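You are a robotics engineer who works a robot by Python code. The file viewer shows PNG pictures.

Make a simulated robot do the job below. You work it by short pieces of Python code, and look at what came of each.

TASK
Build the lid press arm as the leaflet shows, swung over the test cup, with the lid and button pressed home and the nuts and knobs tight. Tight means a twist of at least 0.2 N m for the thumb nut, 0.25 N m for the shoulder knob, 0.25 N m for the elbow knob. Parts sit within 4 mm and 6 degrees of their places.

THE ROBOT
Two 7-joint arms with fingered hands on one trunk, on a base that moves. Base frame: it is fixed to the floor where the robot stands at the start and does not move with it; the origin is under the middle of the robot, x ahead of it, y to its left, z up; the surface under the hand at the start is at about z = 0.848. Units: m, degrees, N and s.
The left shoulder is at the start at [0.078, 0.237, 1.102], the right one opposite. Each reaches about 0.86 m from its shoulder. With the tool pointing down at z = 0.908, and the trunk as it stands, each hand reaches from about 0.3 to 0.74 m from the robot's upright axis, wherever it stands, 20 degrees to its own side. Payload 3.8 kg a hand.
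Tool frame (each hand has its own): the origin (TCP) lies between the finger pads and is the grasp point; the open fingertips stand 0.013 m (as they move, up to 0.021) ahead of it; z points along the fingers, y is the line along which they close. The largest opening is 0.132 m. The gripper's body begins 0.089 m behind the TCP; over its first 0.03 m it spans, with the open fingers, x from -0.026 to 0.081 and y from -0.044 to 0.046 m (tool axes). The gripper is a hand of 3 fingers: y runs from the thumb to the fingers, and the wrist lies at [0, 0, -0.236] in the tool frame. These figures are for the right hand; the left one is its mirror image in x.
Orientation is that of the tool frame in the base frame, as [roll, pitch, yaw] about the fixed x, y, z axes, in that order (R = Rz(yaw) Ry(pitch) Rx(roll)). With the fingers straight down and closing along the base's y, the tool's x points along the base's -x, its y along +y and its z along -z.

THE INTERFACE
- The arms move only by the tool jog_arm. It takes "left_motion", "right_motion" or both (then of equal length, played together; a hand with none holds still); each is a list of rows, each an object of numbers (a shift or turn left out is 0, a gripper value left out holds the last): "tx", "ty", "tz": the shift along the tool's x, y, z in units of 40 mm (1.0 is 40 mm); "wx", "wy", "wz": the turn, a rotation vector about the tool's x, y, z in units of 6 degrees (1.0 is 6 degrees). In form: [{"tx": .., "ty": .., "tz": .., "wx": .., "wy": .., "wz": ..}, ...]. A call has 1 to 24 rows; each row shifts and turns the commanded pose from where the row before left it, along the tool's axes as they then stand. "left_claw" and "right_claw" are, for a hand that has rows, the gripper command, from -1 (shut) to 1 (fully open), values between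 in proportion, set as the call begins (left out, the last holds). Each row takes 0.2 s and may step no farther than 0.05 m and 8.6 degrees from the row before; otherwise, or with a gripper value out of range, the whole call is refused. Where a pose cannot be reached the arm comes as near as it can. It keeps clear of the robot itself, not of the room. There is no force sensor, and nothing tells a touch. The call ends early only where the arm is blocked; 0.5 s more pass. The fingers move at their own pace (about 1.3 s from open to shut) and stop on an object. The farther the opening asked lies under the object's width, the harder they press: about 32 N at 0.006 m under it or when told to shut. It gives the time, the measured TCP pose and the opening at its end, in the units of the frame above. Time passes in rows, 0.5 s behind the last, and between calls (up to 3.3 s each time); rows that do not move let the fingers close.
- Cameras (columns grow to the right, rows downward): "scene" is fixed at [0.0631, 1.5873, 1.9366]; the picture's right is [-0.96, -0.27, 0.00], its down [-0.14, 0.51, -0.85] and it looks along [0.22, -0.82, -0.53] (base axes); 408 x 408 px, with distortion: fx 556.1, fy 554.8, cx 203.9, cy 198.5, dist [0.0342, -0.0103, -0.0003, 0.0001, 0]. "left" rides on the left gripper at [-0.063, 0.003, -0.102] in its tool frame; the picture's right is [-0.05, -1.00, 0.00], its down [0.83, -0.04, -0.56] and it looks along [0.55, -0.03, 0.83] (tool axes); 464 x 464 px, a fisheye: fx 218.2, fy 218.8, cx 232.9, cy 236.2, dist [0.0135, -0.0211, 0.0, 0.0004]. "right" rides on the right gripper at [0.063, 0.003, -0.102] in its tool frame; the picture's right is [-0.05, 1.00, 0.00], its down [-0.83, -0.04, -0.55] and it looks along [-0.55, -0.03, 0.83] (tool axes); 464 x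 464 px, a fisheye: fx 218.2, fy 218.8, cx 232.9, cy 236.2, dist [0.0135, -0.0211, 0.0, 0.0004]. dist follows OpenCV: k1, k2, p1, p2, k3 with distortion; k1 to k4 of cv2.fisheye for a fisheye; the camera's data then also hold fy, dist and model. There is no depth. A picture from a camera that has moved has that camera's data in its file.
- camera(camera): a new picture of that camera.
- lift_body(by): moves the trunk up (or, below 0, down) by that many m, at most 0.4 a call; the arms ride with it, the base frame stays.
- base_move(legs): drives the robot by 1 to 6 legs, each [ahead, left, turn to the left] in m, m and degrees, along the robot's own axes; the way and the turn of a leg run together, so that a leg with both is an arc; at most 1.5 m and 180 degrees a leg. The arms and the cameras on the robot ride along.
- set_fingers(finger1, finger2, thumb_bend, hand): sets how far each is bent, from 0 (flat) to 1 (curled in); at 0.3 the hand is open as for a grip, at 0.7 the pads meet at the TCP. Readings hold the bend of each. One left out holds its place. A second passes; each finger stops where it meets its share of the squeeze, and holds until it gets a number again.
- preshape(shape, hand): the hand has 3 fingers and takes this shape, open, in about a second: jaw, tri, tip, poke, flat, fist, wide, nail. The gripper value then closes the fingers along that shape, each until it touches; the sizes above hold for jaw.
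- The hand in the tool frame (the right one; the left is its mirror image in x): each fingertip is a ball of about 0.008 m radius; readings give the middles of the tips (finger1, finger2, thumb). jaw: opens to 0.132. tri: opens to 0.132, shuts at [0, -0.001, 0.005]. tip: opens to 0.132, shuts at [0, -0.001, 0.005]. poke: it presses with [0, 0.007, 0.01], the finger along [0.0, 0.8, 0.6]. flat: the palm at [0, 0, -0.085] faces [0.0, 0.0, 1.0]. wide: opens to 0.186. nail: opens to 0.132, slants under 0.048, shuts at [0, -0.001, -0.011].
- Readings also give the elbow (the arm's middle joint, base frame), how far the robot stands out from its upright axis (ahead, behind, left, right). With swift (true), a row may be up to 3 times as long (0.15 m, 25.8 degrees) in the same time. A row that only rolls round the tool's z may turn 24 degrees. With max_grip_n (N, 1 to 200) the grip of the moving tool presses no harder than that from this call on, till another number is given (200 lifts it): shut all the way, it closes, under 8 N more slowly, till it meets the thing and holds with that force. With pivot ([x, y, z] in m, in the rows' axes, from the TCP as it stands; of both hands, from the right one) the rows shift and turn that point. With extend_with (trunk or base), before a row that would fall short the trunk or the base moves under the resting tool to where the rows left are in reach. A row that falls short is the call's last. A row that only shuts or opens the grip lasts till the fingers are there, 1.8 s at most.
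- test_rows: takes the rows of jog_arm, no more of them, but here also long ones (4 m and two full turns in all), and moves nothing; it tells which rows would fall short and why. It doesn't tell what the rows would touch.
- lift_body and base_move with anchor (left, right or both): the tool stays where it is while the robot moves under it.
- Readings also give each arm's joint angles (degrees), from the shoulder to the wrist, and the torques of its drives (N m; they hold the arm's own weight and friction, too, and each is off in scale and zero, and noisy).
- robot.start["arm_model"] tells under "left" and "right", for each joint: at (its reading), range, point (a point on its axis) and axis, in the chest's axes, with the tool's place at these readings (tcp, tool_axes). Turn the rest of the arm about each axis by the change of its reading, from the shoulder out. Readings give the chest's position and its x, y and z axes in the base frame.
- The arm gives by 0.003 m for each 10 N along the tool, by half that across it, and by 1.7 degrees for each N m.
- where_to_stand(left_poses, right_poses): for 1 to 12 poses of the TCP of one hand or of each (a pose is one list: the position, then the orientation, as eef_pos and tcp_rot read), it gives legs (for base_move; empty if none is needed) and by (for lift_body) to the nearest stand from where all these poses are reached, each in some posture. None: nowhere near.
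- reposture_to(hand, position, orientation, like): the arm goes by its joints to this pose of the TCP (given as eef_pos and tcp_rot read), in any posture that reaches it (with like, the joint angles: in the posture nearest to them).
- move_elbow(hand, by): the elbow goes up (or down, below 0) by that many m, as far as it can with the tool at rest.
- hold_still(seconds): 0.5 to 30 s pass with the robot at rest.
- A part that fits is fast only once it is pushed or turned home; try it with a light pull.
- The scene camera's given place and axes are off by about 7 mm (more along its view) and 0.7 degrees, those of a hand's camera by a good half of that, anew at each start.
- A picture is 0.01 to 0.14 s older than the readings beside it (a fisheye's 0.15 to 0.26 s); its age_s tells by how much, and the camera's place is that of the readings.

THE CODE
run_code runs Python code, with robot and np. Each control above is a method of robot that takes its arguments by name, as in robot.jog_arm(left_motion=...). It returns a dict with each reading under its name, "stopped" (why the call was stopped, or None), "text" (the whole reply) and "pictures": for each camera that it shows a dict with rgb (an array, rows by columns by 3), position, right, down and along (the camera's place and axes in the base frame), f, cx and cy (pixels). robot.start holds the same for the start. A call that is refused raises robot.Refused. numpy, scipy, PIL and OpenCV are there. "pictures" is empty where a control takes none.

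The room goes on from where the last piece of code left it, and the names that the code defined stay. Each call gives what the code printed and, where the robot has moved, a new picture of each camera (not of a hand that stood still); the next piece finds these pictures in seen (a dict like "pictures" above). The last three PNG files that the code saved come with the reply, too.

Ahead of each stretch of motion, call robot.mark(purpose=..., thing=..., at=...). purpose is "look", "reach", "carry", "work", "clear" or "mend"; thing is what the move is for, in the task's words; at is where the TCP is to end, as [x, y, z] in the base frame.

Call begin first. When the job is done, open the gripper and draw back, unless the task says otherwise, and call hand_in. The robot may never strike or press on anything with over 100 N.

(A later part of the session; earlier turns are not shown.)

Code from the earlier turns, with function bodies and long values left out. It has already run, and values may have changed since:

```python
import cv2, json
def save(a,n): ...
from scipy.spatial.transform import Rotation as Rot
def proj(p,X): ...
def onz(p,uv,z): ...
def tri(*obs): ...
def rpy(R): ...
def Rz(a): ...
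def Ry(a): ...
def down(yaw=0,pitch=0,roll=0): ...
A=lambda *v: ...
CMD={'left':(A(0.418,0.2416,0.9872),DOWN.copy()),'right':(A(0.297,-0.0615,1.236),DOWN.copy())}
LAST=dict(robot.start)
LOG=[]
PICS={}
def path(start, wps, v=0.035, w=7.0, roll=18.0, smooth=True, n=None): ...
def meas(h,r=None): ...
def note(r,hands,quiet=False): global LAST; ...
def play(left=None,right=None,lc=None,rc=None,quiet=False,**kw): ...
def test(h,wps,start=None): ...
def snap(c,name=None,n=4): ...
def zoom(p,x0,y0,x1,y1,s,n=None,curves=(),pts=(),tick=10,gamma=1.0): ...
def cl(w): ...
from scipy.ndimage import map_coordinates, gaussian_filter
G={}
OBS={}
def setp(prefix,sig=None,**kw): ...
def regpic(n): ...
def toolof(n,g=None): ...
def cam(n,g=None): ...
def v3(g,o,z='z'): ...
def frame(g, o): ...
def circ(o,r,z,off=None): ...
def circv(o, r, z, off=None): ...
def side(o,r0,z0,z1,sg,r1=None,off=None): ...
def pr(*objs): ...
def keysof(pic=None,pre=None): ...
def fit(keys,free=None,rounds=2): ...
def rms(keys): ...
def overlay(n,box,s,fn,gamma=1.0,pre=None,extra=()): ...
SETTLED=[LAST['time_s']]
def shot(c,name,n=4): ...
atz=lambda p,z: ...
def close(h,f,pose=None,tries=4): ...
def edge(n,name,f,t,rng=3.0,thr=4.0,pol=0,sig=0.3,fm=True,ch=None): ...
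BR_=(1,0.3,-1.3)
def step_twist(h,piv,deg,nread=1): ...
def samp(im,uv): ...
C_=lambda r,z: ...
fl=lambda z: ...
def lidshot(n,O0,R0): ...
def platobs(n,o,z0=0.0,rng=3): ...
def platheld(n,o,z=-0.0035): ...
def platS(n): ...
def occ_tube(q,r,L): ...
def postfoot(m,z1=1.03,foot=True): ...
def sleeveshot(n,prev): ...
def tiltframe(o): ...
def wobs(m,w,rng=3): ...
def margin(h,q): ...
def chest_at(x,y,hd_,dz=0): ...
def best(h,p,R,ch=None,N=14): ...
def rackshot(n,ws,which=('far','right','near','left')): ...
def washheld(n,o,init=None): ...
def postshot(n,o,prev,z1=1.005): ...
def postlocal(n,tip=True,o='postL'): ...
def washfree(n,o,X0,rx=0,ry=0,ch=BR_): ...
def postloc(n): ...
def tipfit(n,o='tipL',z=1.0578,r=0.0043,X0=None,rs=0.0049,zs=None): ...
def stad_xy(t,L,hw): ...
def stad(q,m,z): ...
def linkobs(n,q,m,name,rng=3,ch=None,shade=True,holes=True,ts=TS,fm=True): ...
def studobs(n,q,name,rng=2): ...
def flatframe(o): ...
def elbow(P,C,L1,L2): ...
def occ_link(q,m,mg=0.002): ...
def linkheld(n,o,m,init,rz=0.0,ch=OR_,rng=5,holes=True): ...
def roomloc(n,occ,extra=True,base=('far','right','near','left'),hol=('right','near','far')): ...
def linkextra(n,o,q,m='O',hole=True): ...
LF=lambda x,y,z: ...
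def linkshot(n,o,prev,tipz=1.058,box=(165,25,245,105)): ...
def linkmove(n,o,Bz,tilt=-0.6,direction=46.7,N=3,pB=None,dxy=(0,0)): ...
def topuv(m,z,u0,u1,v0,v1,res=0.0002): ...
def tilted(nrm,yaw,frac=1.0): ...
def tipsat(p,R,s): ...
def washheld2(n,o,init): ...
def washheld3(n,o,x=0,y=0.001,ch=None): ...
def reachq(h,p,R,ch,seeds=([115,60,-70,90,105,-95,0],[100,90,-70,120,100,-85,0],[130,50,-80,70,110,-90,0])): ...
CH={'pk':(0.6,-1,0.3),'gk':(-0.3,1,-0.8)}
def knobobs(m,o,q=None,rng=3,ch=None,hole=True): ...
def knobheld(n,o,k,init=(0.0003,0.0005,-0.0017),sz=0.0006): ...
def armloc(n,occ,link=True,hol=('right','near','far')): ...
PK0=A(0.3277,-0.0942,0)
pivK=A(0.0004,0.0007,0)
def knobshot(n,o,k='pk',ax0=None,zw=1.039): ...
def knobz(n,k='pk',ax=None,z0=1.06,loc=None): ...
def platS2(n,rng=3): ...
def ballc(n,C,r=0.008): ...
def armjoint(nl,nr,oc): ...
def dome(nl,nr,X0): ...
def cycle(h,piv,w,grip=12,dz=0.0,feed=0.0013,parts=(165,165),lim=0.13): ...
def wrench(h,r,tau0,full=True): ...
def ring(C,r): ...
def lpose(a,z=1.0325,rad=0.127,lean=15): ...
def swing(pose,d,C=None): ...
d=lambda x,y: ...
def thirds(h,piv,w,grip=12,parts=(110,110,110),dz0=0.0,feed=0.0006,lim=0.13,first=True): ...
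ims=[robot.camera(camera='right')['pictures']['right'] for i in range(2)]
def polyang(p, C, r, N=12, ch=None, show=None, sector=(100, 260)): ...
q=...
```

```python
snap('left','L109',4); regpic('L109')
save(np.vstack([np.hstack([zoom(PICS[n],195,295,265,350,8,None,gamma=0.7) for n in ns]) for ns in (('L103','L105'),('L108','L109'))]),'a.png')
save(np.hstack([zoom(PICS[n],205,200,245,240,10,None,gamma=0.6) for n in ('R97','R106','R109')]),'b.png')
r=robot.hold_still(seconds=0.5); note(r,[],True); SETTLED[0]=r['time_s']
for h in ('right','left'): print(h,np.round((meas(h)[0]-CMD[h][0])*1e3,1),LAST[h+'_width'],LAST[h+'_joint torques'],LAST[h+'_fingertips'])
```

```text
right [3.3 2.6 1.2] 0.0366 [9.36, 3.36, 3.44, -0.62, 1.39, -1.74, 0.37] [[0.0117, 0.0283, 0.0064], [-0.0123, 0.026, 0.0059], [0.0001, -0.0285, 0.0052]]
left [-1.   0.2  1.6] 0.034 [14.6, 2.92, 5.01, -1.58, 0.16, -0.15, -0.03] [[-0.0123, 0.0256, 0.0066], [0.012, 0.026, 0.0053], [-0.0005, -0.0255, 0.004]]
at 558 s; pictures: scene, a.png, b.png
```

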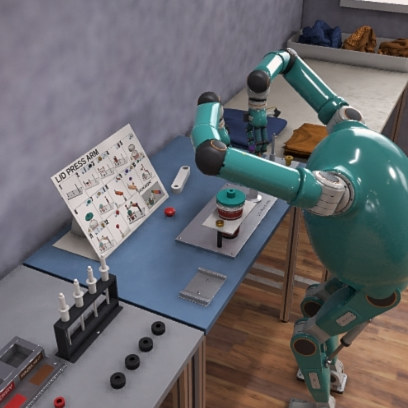

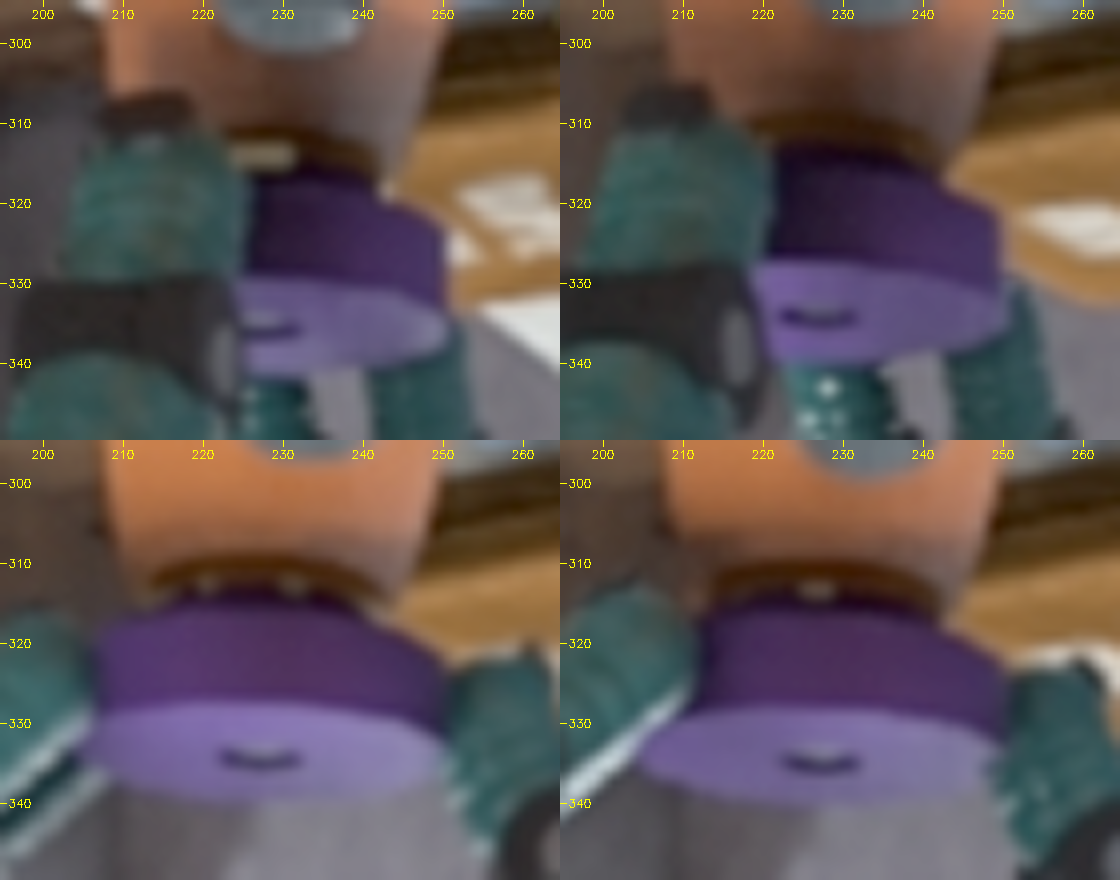

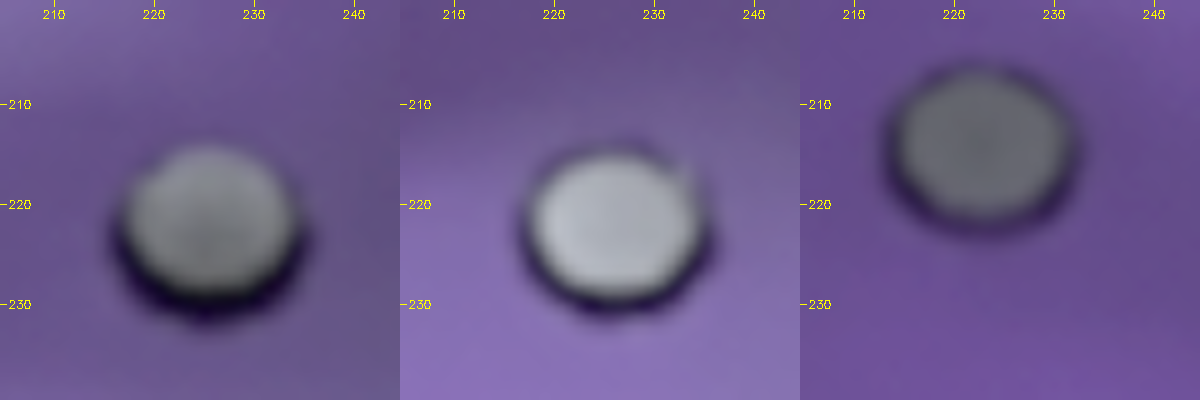

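```python
robot.mark(purpose='work',thing='purple shoulder knob (tighten)',at=[float(v) for v in CMD['right'][0]])
r=play(left=[CMD['left']]*2,right=[CMD['right']]*2,lc=cl(0.039),rc=cl(0.052))
shot('right','R110'); print(np.round(polyang(cam('R110'),atz(PK0,1.0613),0.0233,ch=CH['pk'],sector=(115,245)),2))
zoom(PICS['R110'],150,160,310,280,5,'a.png')
for h in ('right','left'): print(h,np.round((meas(h)[0]-CMD[h][0])*1e3,1),LAST[h+'_width'],LAST[h+'_joint torques'],LAST[h+'_fingertips'])
```

```text
left t=559.7 pos [ 0.4132 -0.0032  1.0344] err mm [-1.1 -0.9  1.6] rot err [ 0.2  0.1 -0.3] w 0.0382 q [129.4, 55.6, -78.4, 100.7, -55.4, 84.7, 35.6] tau [15.54, 2.52, 5.29, -2.01, 0.11, -0.2, -0.03]
right t=559.7 pos [ 0.329  -0.0954  1.0605] err mm [ 0.6 -0.9  0.9] rot err [-0.1  0.4 -0.4] w 0.0497 q [136.3, 60.8, -73.5, 120.0, 122.5, -92.5, -38.7] tau [11.6, 3.05, 5.47, -3.12, 0.07, -0.11, -0.02]
[7.45 0.3  0.09]
right [ 0.7 -0.8  1. ] 0.0497 [11.28, 2.67, 5.49, -2.78, 0.08, -0.09, -0.03] [[0.012, 0.0335, 0.0061], [-0.0116, 0.0342, 0.0057], [-0.0005, -0.0345, 0.0047]]
left [-1.1 -0.9  1.6] 0.0382 [14.88, 2.73, 5.57, -1.65, 0.12, -0.24, -0.03] [[-0.0122, 0.0268, 0.0045], [0.0117, 0.0273, 0.0054], [0.0004, -0.0273, 0.0039]]
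at 560 s; pictures: scene, right, left, a.png
```

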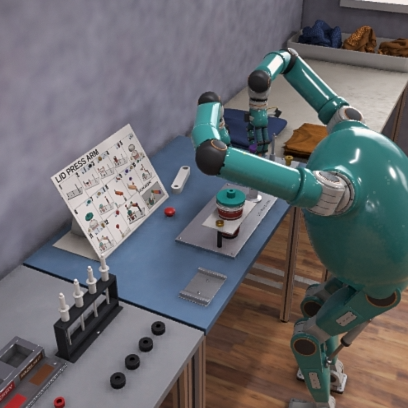

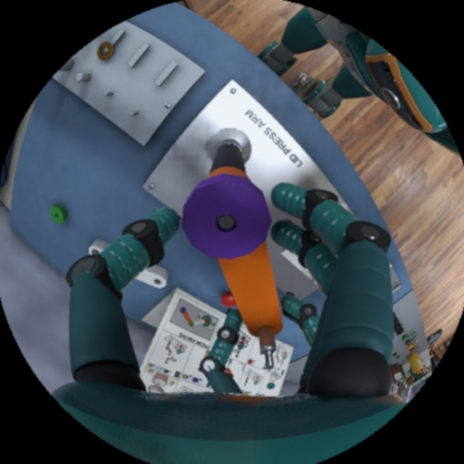

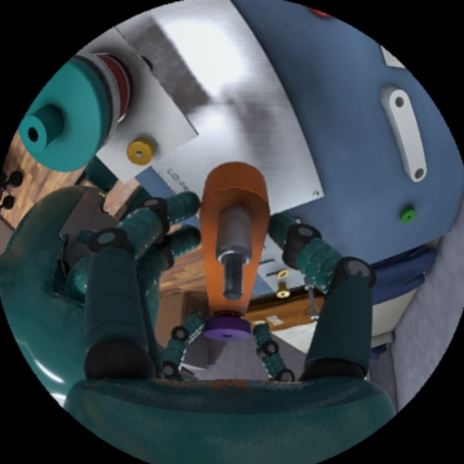

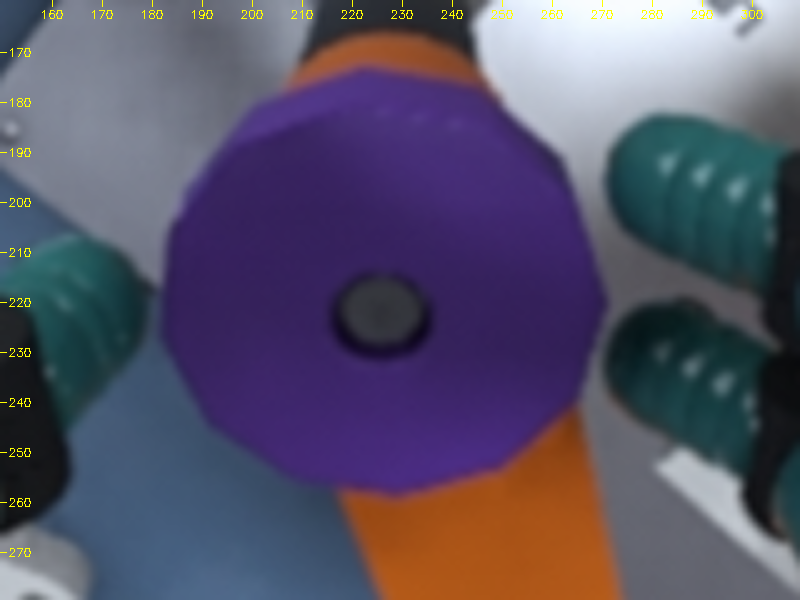

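```python
r=close('right',30)
def kang(n,C,r,ch):
    shot('right',n); return np.round(polyang(cam(n),C,r,ch=ch,sector=(115,245)),2)
print(kang('R111',atz(PK0,1.0613),0.0233,CH['pk']))
for i in range(3):
    t_=step_twist('right',pivK,7); print('    knob',kang('R112',atz(PK0,1.0613),0.0233,CH['pk']),'left',LAST['left_joint torques'])
    if t_[2]>0.36 or max(abs(t_[:2]))>1.2: break
zoom(PICS['R112'],150,160,310,280,5,'a.png')
```

```text
right t=562.7 pos [ 0.3294 -0.0955  1.06  ] err mm [ 1.  -1.   0.4] rot err [-0.1  0.4 -0.4] w 0.0398 q [136.2, 60.8, -73.4, 120.0, 122.5, -92.5, -38.8] tau [12.72, 2.75, 7.3, -3.65, 0.2, 0.44, -0.01]
tips [[0.0115, 0.0274, 0.0047], [-0.0119, 0.0281, 0.0041], [-0.0002, -0.0277, 0.0038]]
[5.02 0.26 0.11]
twist 7 tau [-0.4   0.74  0.38] [0.41 0.34] w 0.0391 err [-0.4 -0.3  0.4] rot [-0.   0.1  0.1]
    knob [8.56 0.27 0.07] left [15.58, 2.79, 5.42, -1.44, 0.13, -0.22, 0.01]
at 564 s; pictures: scene, right, a.png
```

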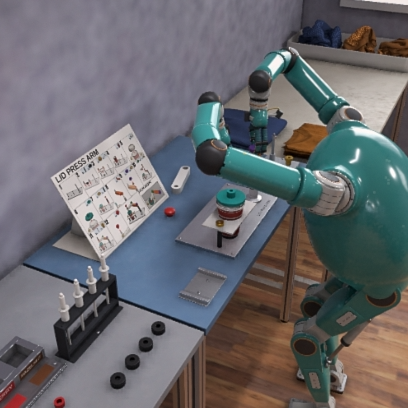

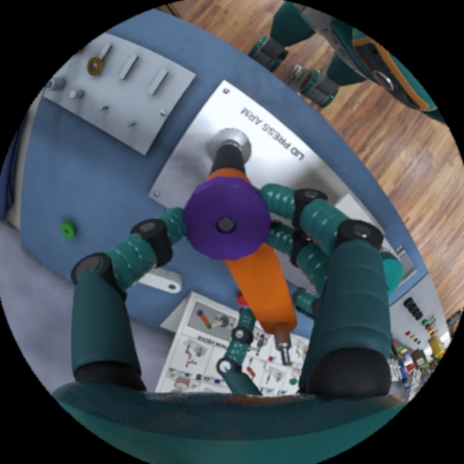

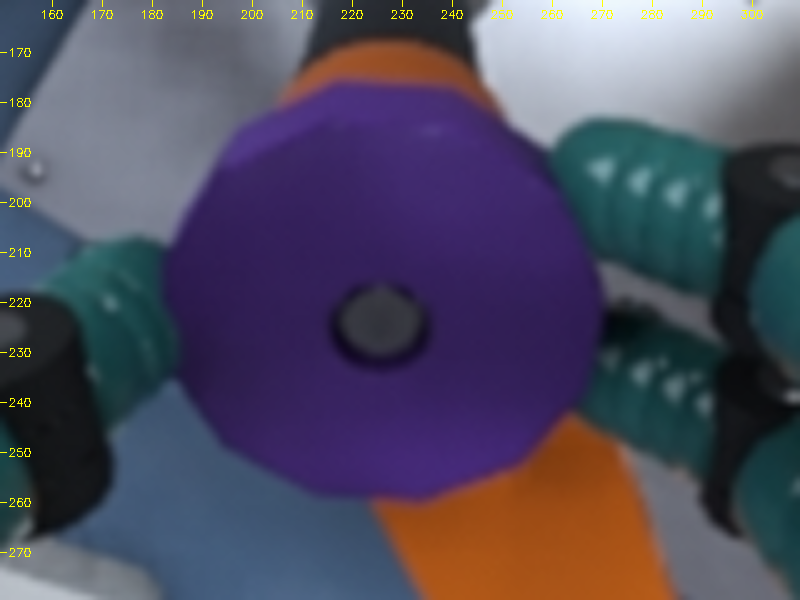

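```python
t_=step_twist('right',pivK,6); print('    knob',kang('R113',atz(PK0,1.0613),0.0233,CH['pk']),'left',LAST['left_joint torques'],LAST['right_fingertips'])
save(np.hstack([zoom(PICS[n],170,160,290,280,4) for n in ('R111','R112','R113')]),'a.png')
```

```text
twist 6 tau [-0.49  1.06  0.56] [0.59 0.54] w 0.0387 err [-1.5 -1.5 -0.5] rot [-0.2  0.2  0.7]
    knob [8.12 0.33 0.06] left [14.89, 2.94, 5.57, -1.75, 0.14, -0.2, -0.04] [[0.0124, 0.0251, 0.0039], [-0.0119, 0.0281, 0.0041], [-0.0002, -0.0277, 0.0038]]
at 565 s; pictures: scene, right, a.png
```

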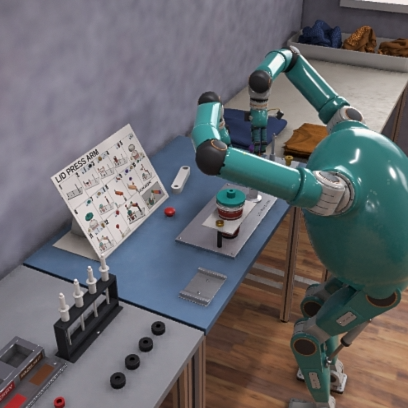

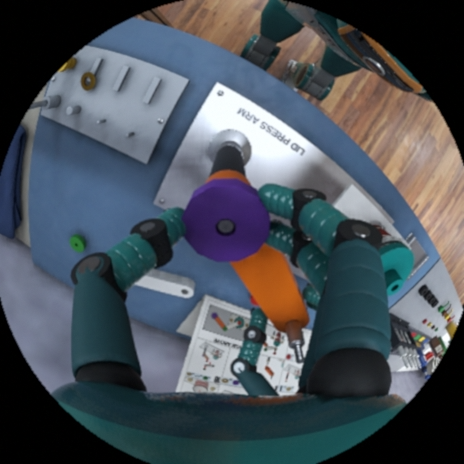

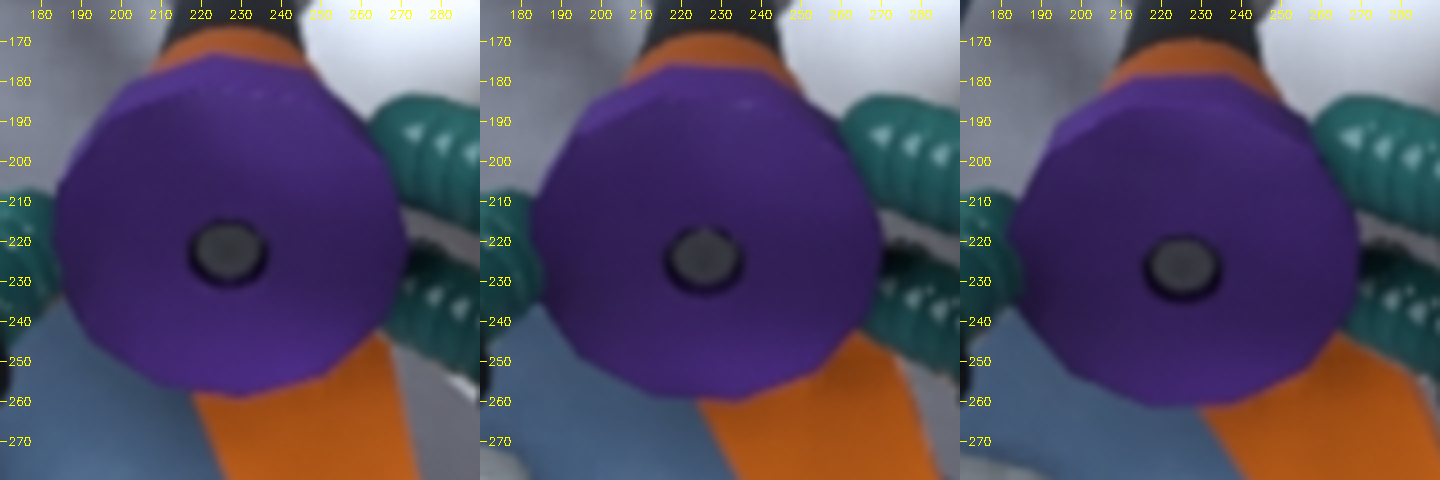

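```python
shot('left','L113'); armloc('L113',[],hol=('right','far')); overlay('L113',(140,130,330,370),4,'b.png')
pr('w1','w2','w3','wash')
```

```text
L113/base_far 45 0.16; L113/base_right 21 0.17; L113/base_near 8 0.18; L113/holS_right 37 0.27; L113/holS_far 22 0.55
L113/olS_t 14 0.38; L113/olS_b 10 0.47; L113/olS_n 4 1.16; L113/olS_sb 12 0.27; L113/olS_s1 8 0.35; L113/olS_s-1 8 0.42
olS x=328.1(0.2) y=-95.0(0.2) z=1038.0(0.4) a=817.6(2.2) rx=5.2(2.6) ry=5.6(3.1)
dir 46.84 elbow [0.4244 0.0077 1.0372]
w1 x=280.9(0.0) y=-236.4(0.1) z=858.3(0.1) rx=475.7(9.1) ry=-85.1(8.3) r=15.7(0.0) ri=8.3(0.1) h=2.2(0.2)
w2 x=264.6(0.0) y=-281.5(0.0) z=859.0(0.1) rx=-5.3(10.4) ry=29.0(7.8) r=15.8(0.0) ri=8.0(0.1) h=1.9(0.2)
w3 x=273.7(0.0) y=-341.4(0.0) z=855.9(0.1) rx=91.8(4.6) ry=332.0(6.5) r=15.4(0.0) ri=8.1(0.1) h=2.9(0.2)
wash
at 565 s; pictures: b.png
```

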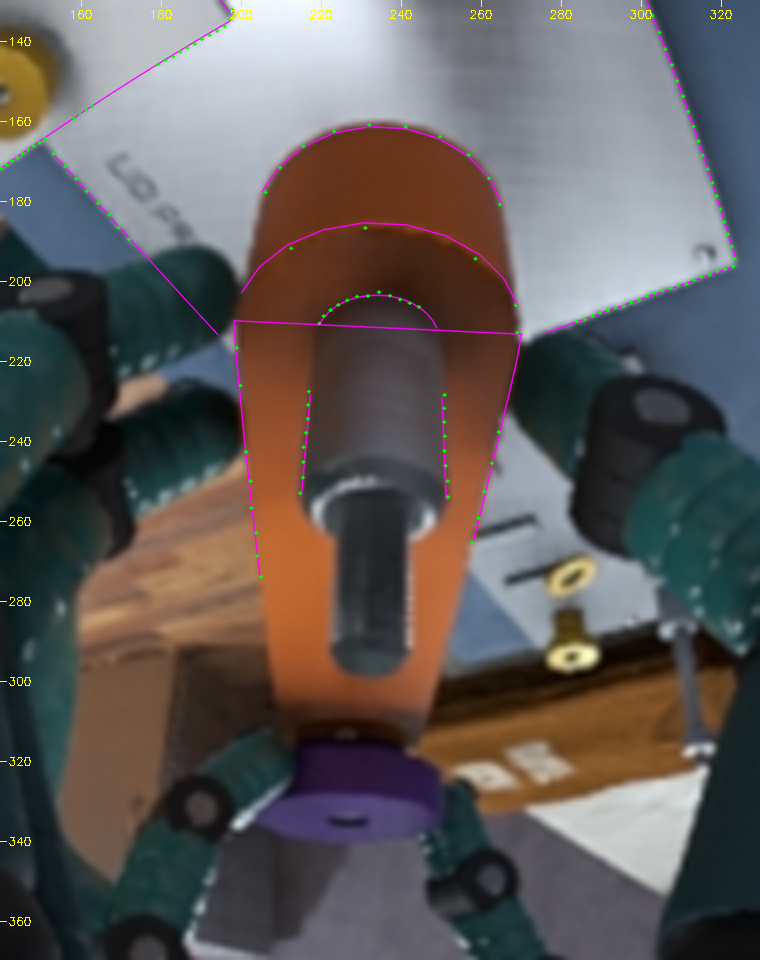

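```python
W3=v3(G,'w3'); ims_=[]
for n in PICS:
    if PICS[n]['cam']=='right':
        c=cam(n); d=np.linalg.norm(c['position']-W3)
        if d<0.24:
            uv=proj(c,W3)
            if np.hypot(uv[0]-232,uv[1]-236)<200 and uv[1]<380: print(n,round(d,3),uv.round(),c['position'].round(3)); ims_.append((n,d,uv))
tiles=[]
for n,d,uv in sorted(ims_,key=lambda t:t[1])[:8]:
    hw=int(0.045/d*218); a=PICS[n]['rgb'][max(int(uv[1])-hw,0):int(uv[1])+hw,max(int(uv[0])-hw,0):int(uv[0])+hw]; a=cv2.resize(a,(360,360),interpolation=cv2.INTER_CUBIC).copy(); cv2.putText(a,n,(5,20),0,0.6,(255,255,0),1); tiles.append(a)
while len(tiles)<8: tiles.append(np.zeros((360,360,3),np.uint8))
save(np.vstack([np.hstack(tiles[:4]),np.hstack(tiles[4:])]),'a.png')
```

```text
R10 0.163 [292. 109.] [ 0.315 -0.352  1.014]
R11 0.164 [296. 109.] [ 0.318 -0.352  1.013]
R57 0.207 [173. 174.] [ 0.341 -0.298  1.046]
R62 0.158 [149. 240.] [ 0.209 -0.262  0.976]
R63 0.17 [156. 227.] [ 0.209 -0.263  0.993]
R78 0.174 [211. 346.] [ 0.273 -0.232  0.991]
R79 0.19 [212. 337.] [ 0.273 -0.228  1.008]
R80 0.191 [212. 339.] [ 0.272 -0.226  1.009]
R81 0.208 [254. 318.] [ 0.298 -0.171  0.973]
R82 0.188 [ 90. 241.] [ 0.219 -0.209  0.978]
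at 565 s; pictures: a.png
```

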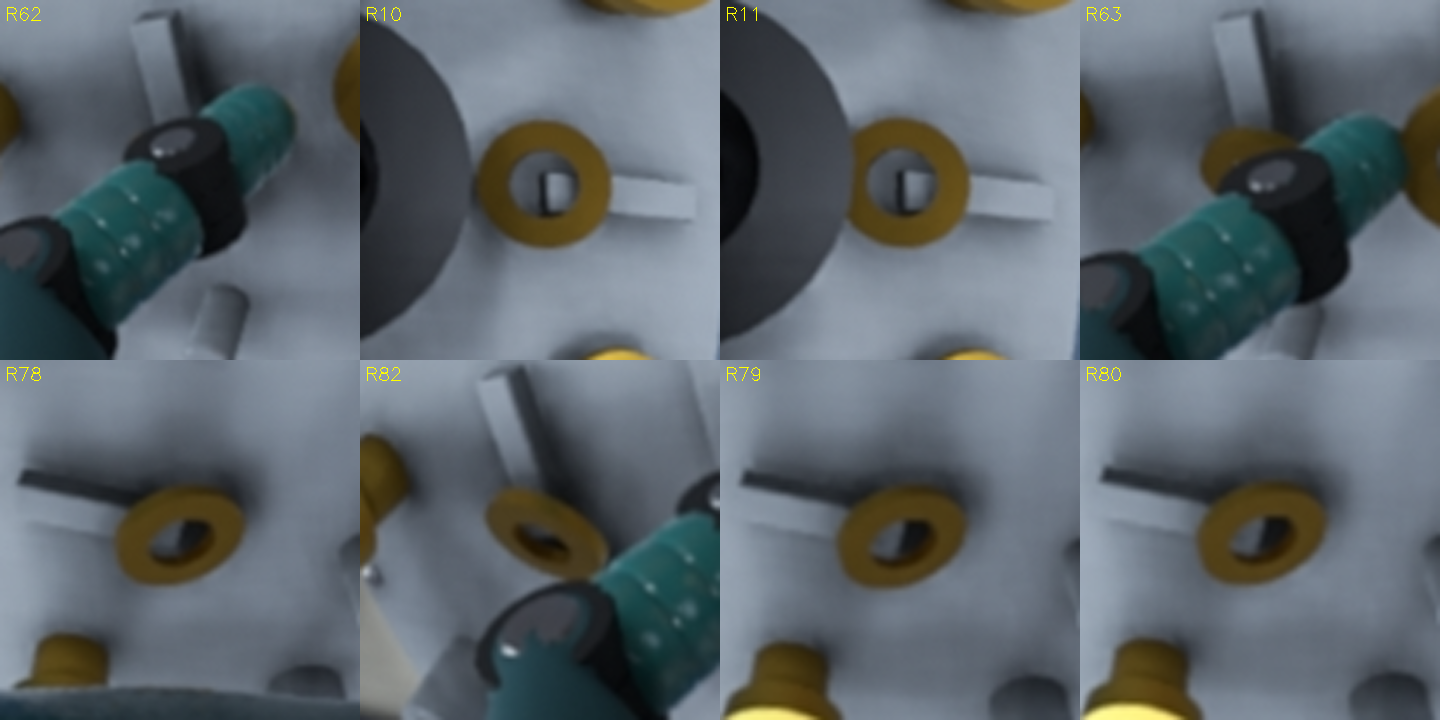

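```python
def tilesof(X,rad,fn,maxd=0.3,N=8,sz=360,cams=('right','left'),names=None):
    L_=[]
    for n in (names or PICS):
        if PICS[n]['cam'] in cams:
            c=cam(n); d=np.linalg.norm(c['position']-X)
            if d<maxd or names:
                uv=proj(c,X)
                if np.hypot(uv[0]-232,uv[1]-236)<205 and uv[1]<375 and (names or PICS[n].get('fmask') is None or PICS[n]['fmask'][int(uv[1]),int(uv[0])]==0): L_.append((n,d,uv))
    L_=sorted(L_,key=lambda t:t[1])[:N]; tiles=[]
    for n,d,uv in L_:
        hw=int(rad/d*218); im=np.pad(PICS[n]['rgb'],((200,200),(200,200),(0,0))); a=im[int(uv[1])+200-hw:int(uv[1])+200+hw,int(uv[0])+200-hw:int(uv[0])+200+hw]
        a=cv2.resize(a,(sz,sz),interpolation=cv2.INTER_CUBIC).copy(); cv2.putText(a,n,(5,20),0,0.6,(255,255,0),1); tiles.append(a)
    while len(tiles)%4: tiles.append(np.zeros((sz,sz,3),np.uint8))
    save(np.vstack([np.hstack(tiles[i:i+4]) for i in range(0,len(tiles),4)]),fn); print([(n,round(d,3),uv.round().tolist()) for n,d,uv in L_])
tilesof(A(0.24,-0.40,0.865),0.04,'a.png',N=12); tilesof(A(0.307,-0.41,0.93),0.11,'b.png',N=12)
```

```text
[('R62', np.float64(0.18), [65.0, 227.0]), ('R63', np.float64(0.19), [77.0, 215.0]), ('R82', np.float64(0.223), [29.0, 230.0]), ('R81', np.float64(0.26), [234.0, 356.0]), ('R61', np.float64(0.269), [83.0, 132.0]), ('R56', np.float64(0.284), [178.0, 208.0]), ('R55', np.float64(0.285), [179.0, 209.0])]
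[('R57', np.float64(0.165), [226.0, 279.0]), ('R62', np.float64(0.183), [72.0, 353.0]), ('R56', np.float64(0.216), [230.0, 230.0]), ('R55', np.float64(0.217), [230.0, 232.0]), ('R61', np.float64(0.244), [51.0, 213.0])]
at 565 s; pictures: a.png, b.png
```

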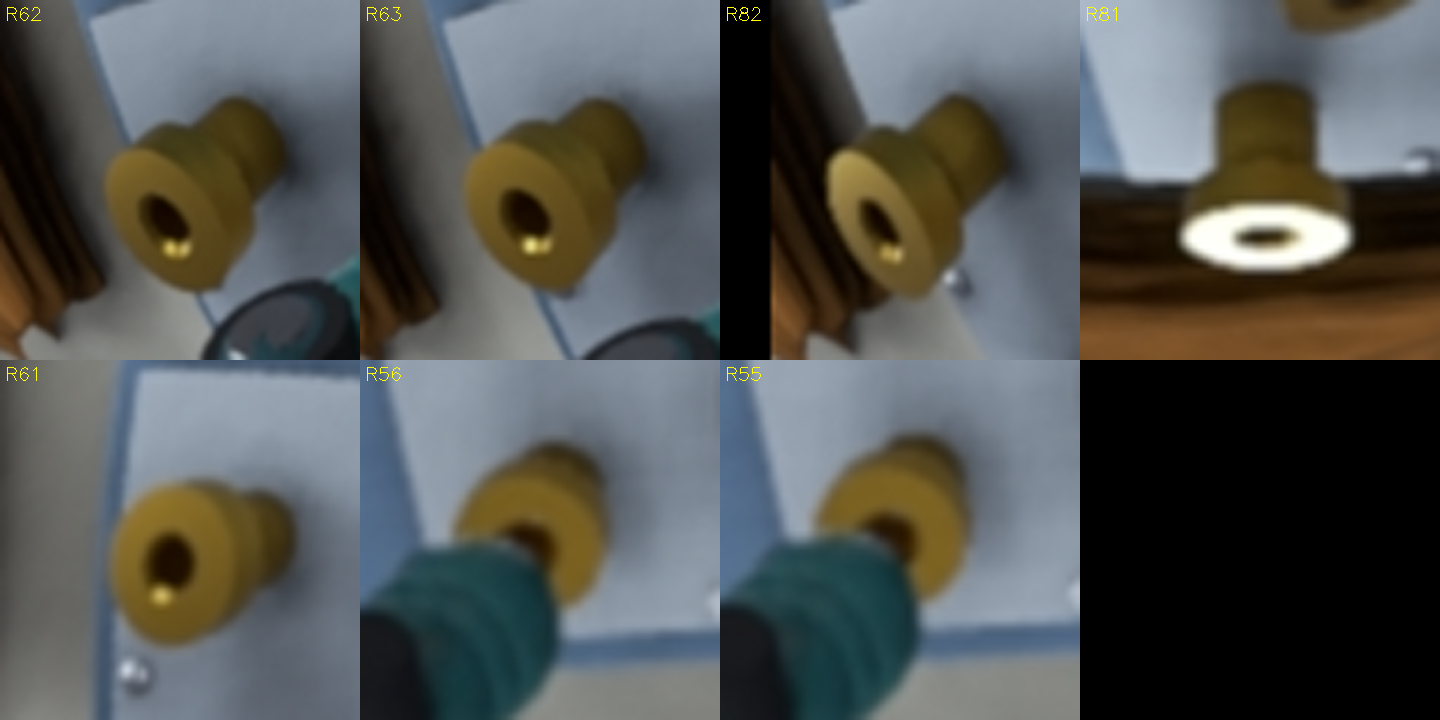

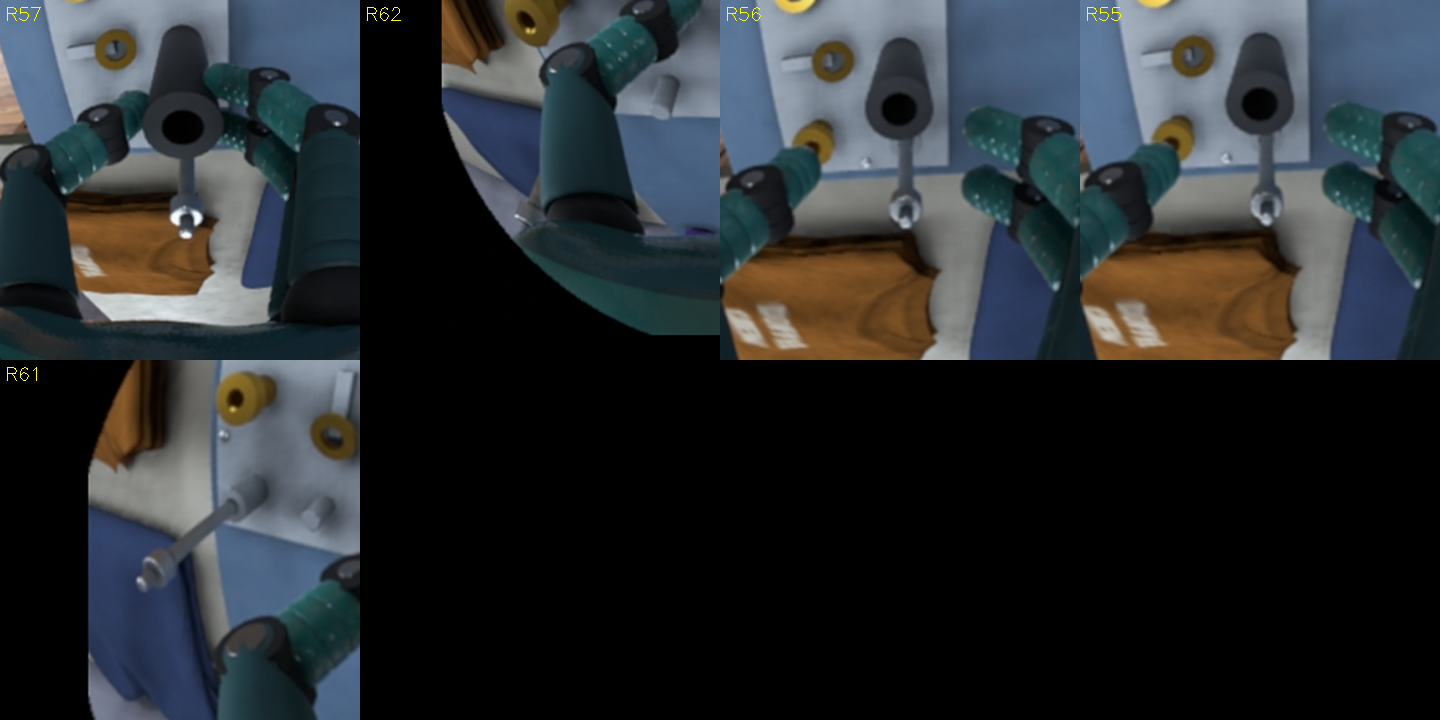

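```python
def t2p(n,X,rad,xy,sz=360):
    c=cam(n); d=np.linalg.norm(c['position']-X); uv=proj(c,X); hw=int(rad/d*218)
    return (np.array(xy,float)+0.5)*2*hw/sz-0.5+[int(uv[0])-hw,int(uv[1])-hw]
XB=A(0.24,-0.40,0.865)
Bt,res=tri((cam('R62'),t2p('R62',XB,0.04,(165,222))),(cam('R63'),t2p('R63',XB,0.04,(166,217))),(cam('R81'),t2p('R81',XB,0.04,(187,237))),(cam('R61'),t2p('R61',XB,0.04,(168,205))),(cam('R82'),t2p('R82',XB,0.04,(160,226)))); print(Bt,res)
setp('bu',x=Bt[0],y=Bt[1],z=Bt[2],r=(0.018,0.003),ri=(0.006,0.002),zf=(Bt[2]-0.01,0.004),rs=(0.0103,0.002),z0=(0.847,0.003))
def buobs(n,rng=3):
    PICS[n]['occ']=[]
    edge(n,'bu_t',circv('bu','bu.r','bu.z'),np.arange(100,261,10.),rng=rng,ch=BR_)
    edge(n,'bu_n',circv('bu','bu.r','bu.z'),np.arange(-70,71,10.),rng=min(rng,2))
    edge(n,'bu_h',circ('bu','bu.ri','bu.z'),np.arange(0,360,15.),rng=min(rng,2.5))
    edge(n,'bu_fb',circv('bu','bu.r','bu.zf'),np.r_[np.arange(-85,-44,10.),np.arange(45,86,10.)],rng=rng,ch=BR_)
    edge(n,'bu_b',circv('bu','bu.rs','bu.z0'),np.arange(-70,71,14.),rng=rng,ch=BR_)
    for sg in (1,-1):
        edge(n,'bu_s%d'%sg,side('bu','bu.rs','bu.z0',lambda g:g['bu.z0']+0.009,sg),np.linspace(0,1,6),rng=rng,ch=BR_)
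        edge(n,'bu_f%d'%sg,side('bu','bu.r','bu.zf','bu.z',sg),np.linspace(0.1,0.9,5),rng=rng,ch=BR_)
ns=('R61','R62','R63','R81','R82')
for r_ in (3,2):
    for n in ns: buobs(n,r_)
    ks=[k for k in OBS if k[1].startswith('bu_')]; fit(ks,free=['bu.'],rounds=2)
pr('bu')
tl_=[]
for n in ns[:4]:
    uv=proj(cam(n),A(G['bu.x'],G['bu.y'],0.865)); tl_.append(overlay(n,(uv[0]-40,uv[1]-40,uv[0]-40+80,uv[1]+40),4.5,None,pre='bu_')[:355,:355])
save(np.hstack(tl_),'a.png')
a=zoom(PICS['R61'],0,130,160,300,5); b=zoom(PICS['R57'],190,260,270,380,7)[:840]; save(np.hstack([a[:840],b]),'b.png')
```

```text
[ 0.2416 -0.3949  0.8785] [0.0003 0.0002 0.0003 0.0001 0.0001]
bu x=241.6(0.0) y=-394.4(0.1) z=879.1(0.1) r=15.6(0.0) ri=6.3(0.1) zf=870.0(0.1) rs=10.2(0.1) z0=848.4(0.1)
at 565 s; pictures: a.png, b.png
```

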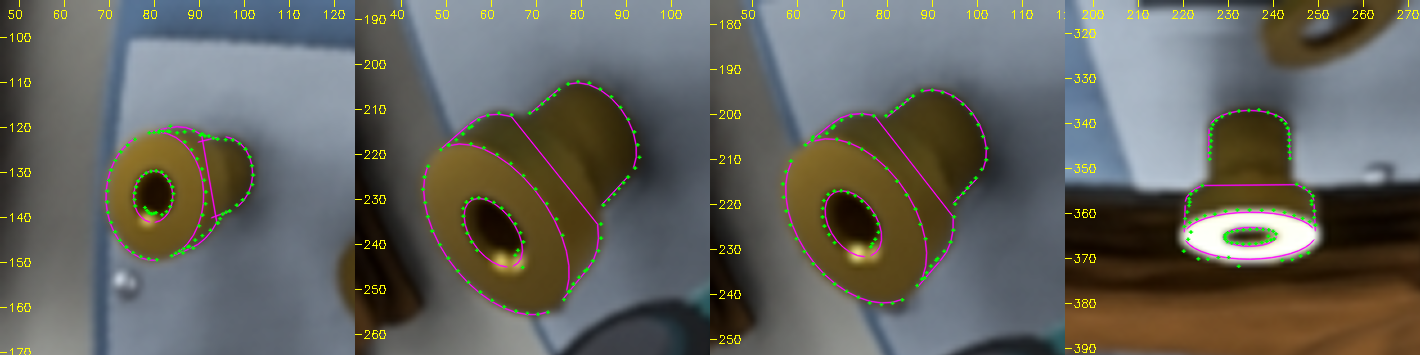

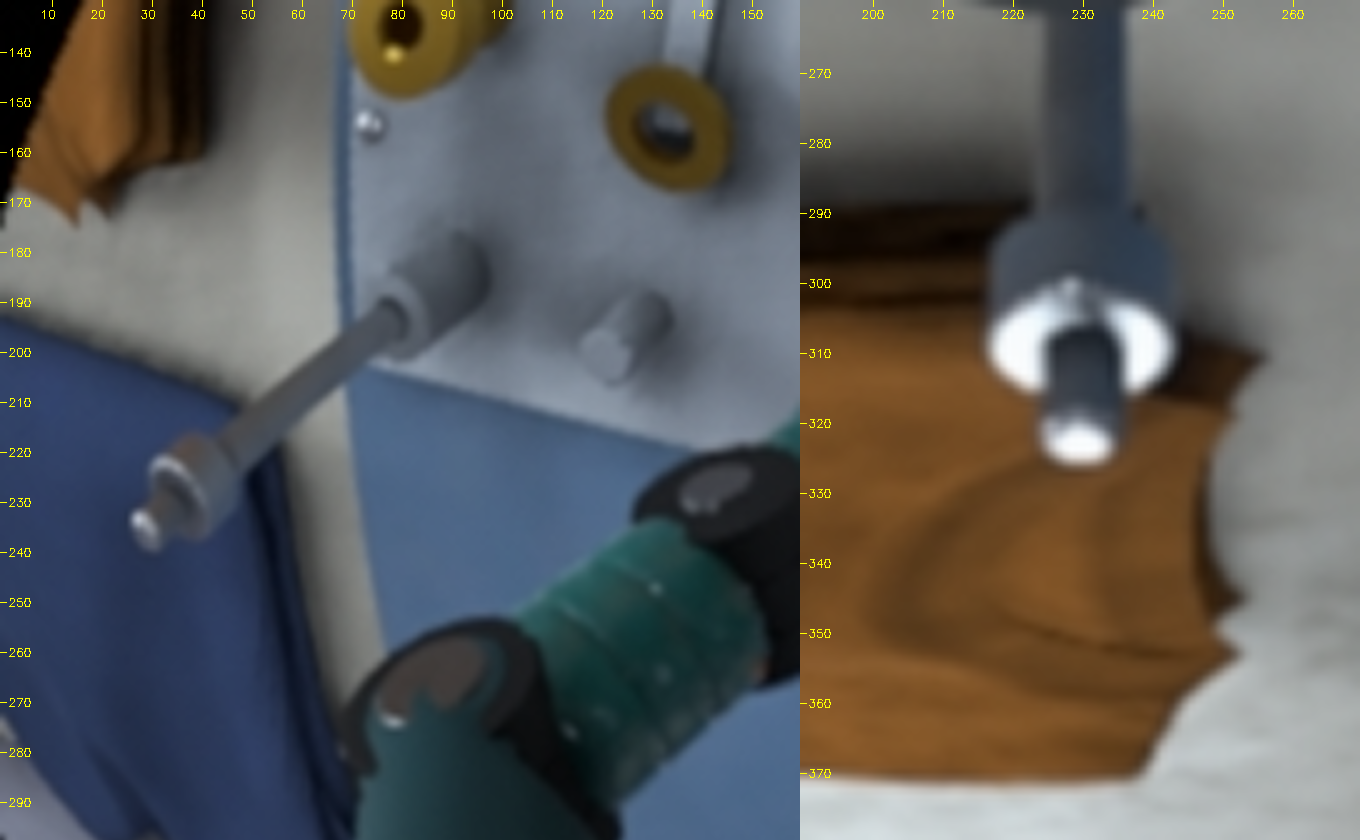

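```python
pr_,Rr_=CMD['right']; pl,Rl=CMD['left']
offR=toolof('R113')[1].T@Rr_; print(np.degrees(Rot.from_matrix(offR).as_rotvec()))
O3,M3=frame(G,'w3'); W3m=O3-M3[:,2]*0.0012
Rw=down(0.0); pw=W3m-Rw@A(0,0.001,0)
def lean(a,l): return Rz(a)@Ry(l)@Rz(-a)@down(a)
wR=[(pr_+A(0,0,0.035),Rr_,0.02),(A(0.30,-0.2,1.09),down(10)),(atz(pw,0.99),Rw),(atz(pw,0.895),Rw,0.025)]
wL=[(pl-Rl[:,2]*0.085,Rl,0.025),(A(0.42,0.12,1.135),lean(80,15)),(A(0.35,0.19,1.12),lean(116,15))]
test('right',wR+[(atz(pw,0.862),Rw)]); test('left',wL)
```

```text
[-0.1576 -0.2992  0.9149]
every row is in reach
right fingertips at the last pose, as now bent (base frame): [[0.259, -0.317, 0.857], [0.283, -0.314, 0.857], [0.27, -0.37, 0.858]]
every row is in reach
left fingertips at the last pose, as now bent (base frame): [[0.321, 0.187, 1.114], [0.331, 0.166, 1.12], [0.376, 0.201, 1.118]]
at 565 s; pictures: scene
```

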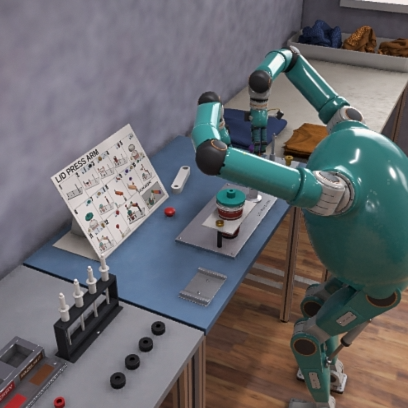

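```python
RT,res=tri((cam('R61'),(28.7,234.7)),(cam('R57'),(229.3,322.8))); print('rod top',RT.round(4),res.round(4))
RC_,res=tri((cam('R61'),(34.5,229.0)),(cam('R57'),(229.7,309.0))); print('collar top',RC_.round(4),res.round(4))
print('socket top',onz(cam('R61'),(79.5,192.5),0.872).round(4),onz(cam('R61'),(79.5,192.5),0.868).round(4))
if RT[0]-pw[0]>0.028:
    # first ease the twist and open, then leave
    hold=[(pr_,Rr_),(pr_,Rr_)]
    psR=hold+path(CMD['right'],wR); psL=[(pl,Rl)]*2+path(CMD['left'],wL)
    robot.mark(purpose='reach',thing='last washer (the left hand lets go of the orange link)',at=[float(v) for v in wR[-1][0]])
    r=play(left=psL[:6],right=psR[:6],lc=cl(0.056),rc=cl(0.054))
    if not r['stopped']: r=play(left=psL[6:],right=psR[6:],rc=cl(0.042))
    rackshot('R114',['w3'])
```

```text
rod top [ 0.3093 -0.4128  0.9667] [0.0008 0.0008]
collar top [ 0.3095 -0.4129  0.9563] [0.0001 0.0001]
socket top [ 0.311  -0.4125  0.872 ] [ 0.3127 -0.4159  0.868 ]
left t=567.8 pos [0.4285 0.0116 1.1134] err mm [-0.7 -1.9  0.8] rot err [ 0.2  0.1 -0.3] w 0.056 q [136.0, 55.9, -76.6, 90.1, -49.7, 95.0, 31.2] tau [15.78, 2.28, 4.92, -2.45, 0.13, -0.28, 0.0]
right t=567.8 pos [ 0.3137 -0.15    1.0906] err mm [ 0.6  1.2 -1.5] rot err [-0.1  0.2 -0.3] w 0.0544 q [140.9, 72.4, -74.4, 122.7, 128.4, -95.8, -26.0] tau [9.15, 0.78, 4.89, -3.17, 0.02, -0.05, -0.04]
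left t=570.5 pos [0.349  0.1889 1.1202] err mm [-1.  -1.1  0.2] rot err [ 0.5 -0.3 -0.3] w 0.056 q [144.1, 97.7, -76.3, 126.9, -50.4, 91.5, 96.6] tau [6.72, -2.84, 3.98, -3.35, 0.04, -0.24, -0.08]
right t=570.5 pos [ 0.2712 -0.3423  0.8946] err mm [-2.1  0.  -0.4] rot err [ 0.   0.3 -0.5] w 0.0414 q [108.5, 112.4, -86.2, 143.9, 99.1, -76.5, -39.9] tau [4.7, 3.44, 4.98, -0.89, 0.08, -0.08, -0.05]
R114/rack_far 30 0.19; R114/rack_right 39 0.13; R114/rack_near 50 0.27; R114/rack_left 26 0.84; R114/w3_t 17 0.77; R114/w3_b 15 0.67; R114/w3_h 11 0.43
pR114 tx=0.3(0.1) ty=-1.5(0.1) tz=-0.8(0.1) rx=-3.9(0.7) ry=1.1(1.0) rz=0.3(0.8)
tcp [ 0.2704 -0.3425  0.8944] w3 mid in tool [-3.   1.4 39.6] normal [-0.323 -0.091 -0.942]
at 571 s; pictures: scene, right, left, a.png
```

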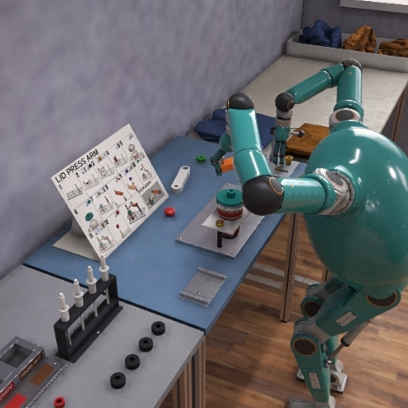

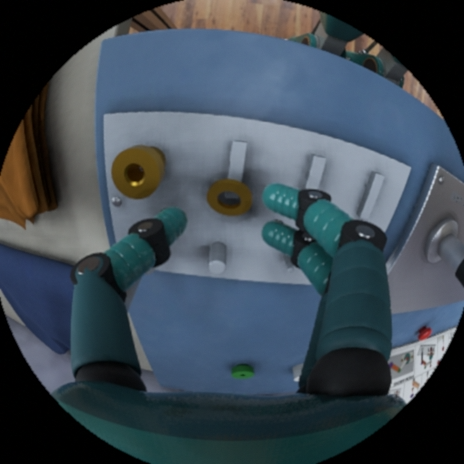

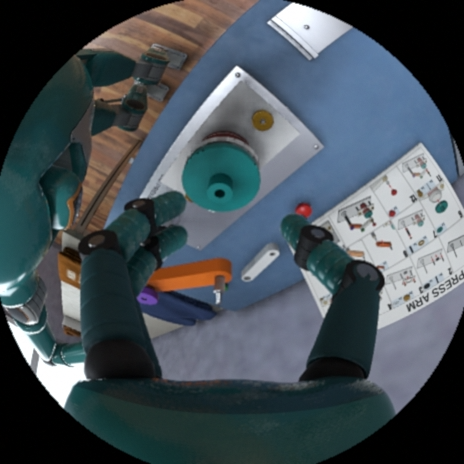

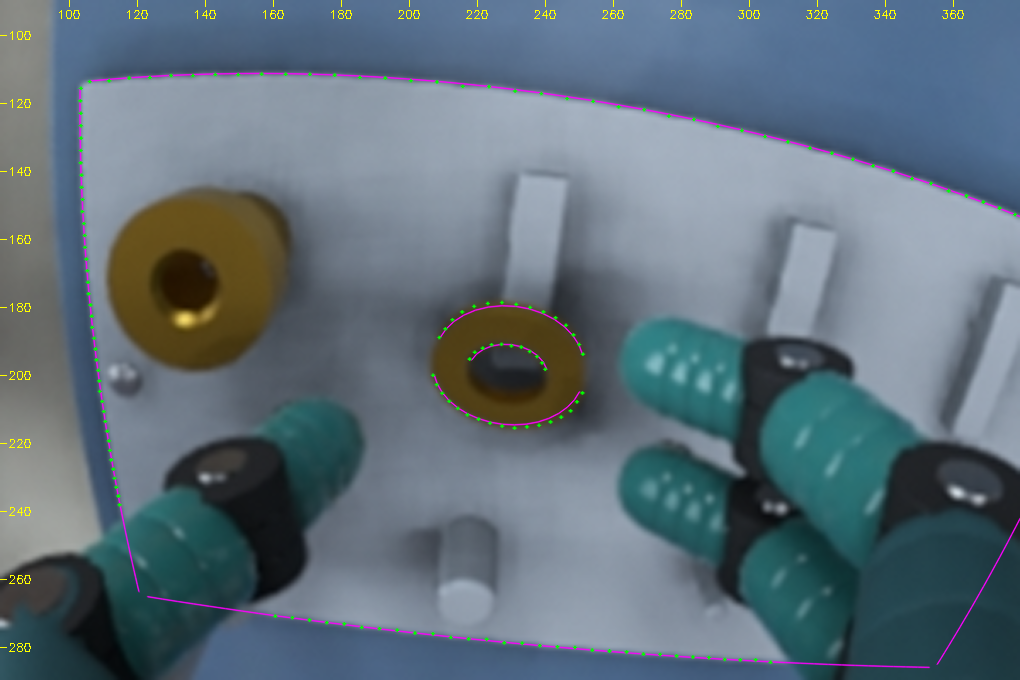

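```python
ks=[k for k in OBS if k[1].startswith('w3_')]; print(sorted({k[0] for k in ks}))
setp('w3',r=(0.0158,0.00003),ri=(0.0083,0.00005),h=(0.0023,0.0001))
fit(ks,free=['w3.'],rounds=3); rms(ks); pr('w3')
washfree('R114','w3n',v3(G,'w3'),G['w3.rx'],G['w3.ry'])
buobs('R114',3); fit([k for k in OBS if k[1].startswith('bu_')],free=['bu.'],rounds=2); pr('bu'); rms(keysof('R114','bu_'))
O3,M3=frame(G,'w3'); print('low edge bottom',O3[2]-0.0158*np.hypot(*M3[:2,2])-0.0023*M3[2,2], 'tilt',np.degrees(np.arccos(M3[2,2])),'dir',np.degrees(np.arctan2(M3[1,2],M3[0,2])))
overlay('R114',(100,130,270,230),6,'a.png'); pr('rack')
```

```text
['R10', 'R114', 'R27', 'R3', 'R56', 'R57', 'R61', 'R78', 'R79', 'R81', 'R82']
R3/w3_t 17 0.31; R3/w3_b 15 0.21; R3/w3_h 11 0.37; R10/w3_t 17 0.40; R10/w3_b 15 0.22; R10/w3_h 11 0.33; R56/w3_t 17 0.30; R56/w3_b 15 0.51; R56/w3_h 11 0.20; R57/w3_t 17 0.17; R57/w3_b 15 0.67; R57/w3_h 11 0.34; R27/w3_t 17 0.26; R27/w3_b 15 0.46; R27/w3_h 11 0.16; R61/w3_t 17 0.26; R61/w3_b 15 0.31; R61/w3_h 11 0.40; R78/w3_t 17 0.20; R78/w3_b 15 0.35; R78/w3_h 11 0.56; R79/w3_t 17 0.19; R79/w3_b 15 0.38; R79/w3_h 11 0.50; R81/w3_t 17 0.19; R81/w3_b 15 0.32; R81/w3_h 11 0.46; R82/w3_t 15 0.16; R82/w3_b 14 0.34; R82/w3_h 10 0.59; R114/w3_t 17 0.44; R114/w3_b 15 0.35; R114/w3_h 11 0.31
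w3 x=273.7(0.0) y=-341.5(0.0) z=855.8(0.1) rx=121.6(3.0) ry=322.6(2.8) r=15.7(0.0) ri=8.2(0.0) h=2.8(0.1)
R114/w3n_t 16 0.16; R114/w3n_b 23 0.34; R114/w3n_h 19 0.43
w3n top centre [ 0.274  -0.3416  0.8552] tilt world [15.7 -8.3] in tool [-3.6  1.1 39.2] normal in tool [-15.6  -8.4]
bu x=241.6(0.0) y=-394.3(0.1) z=879.2(0.1) r=15.6(0.0) ri=6.3(0.0) zf=870.1(0.1) rs=10.3(0.0) z0=848.5(0.1)
R114/bu_t 17 0.31; R114/bu_n 9 0.58; R114/bu_h 23 1.34; R114/bu_fb 10 1.27; R114/bu_b 11 0.75; R114/bu_s1 1 1.62; R114/bu_f1 5 0.74; R114/bu_s-1 0 0.00; R114/bu_f-1 5 0.27
low edge bottom 0.8483392257994018 tilt 19.75496871300296 dir -20.65318497464464
rack x=292.8(0.4) y=-318.0(0.3) z=846.4(0.4) a=-198.0(1.0) hx=70.1(0.1) hy=125.2(0.2)
at 571 s; pictures: a.png
```

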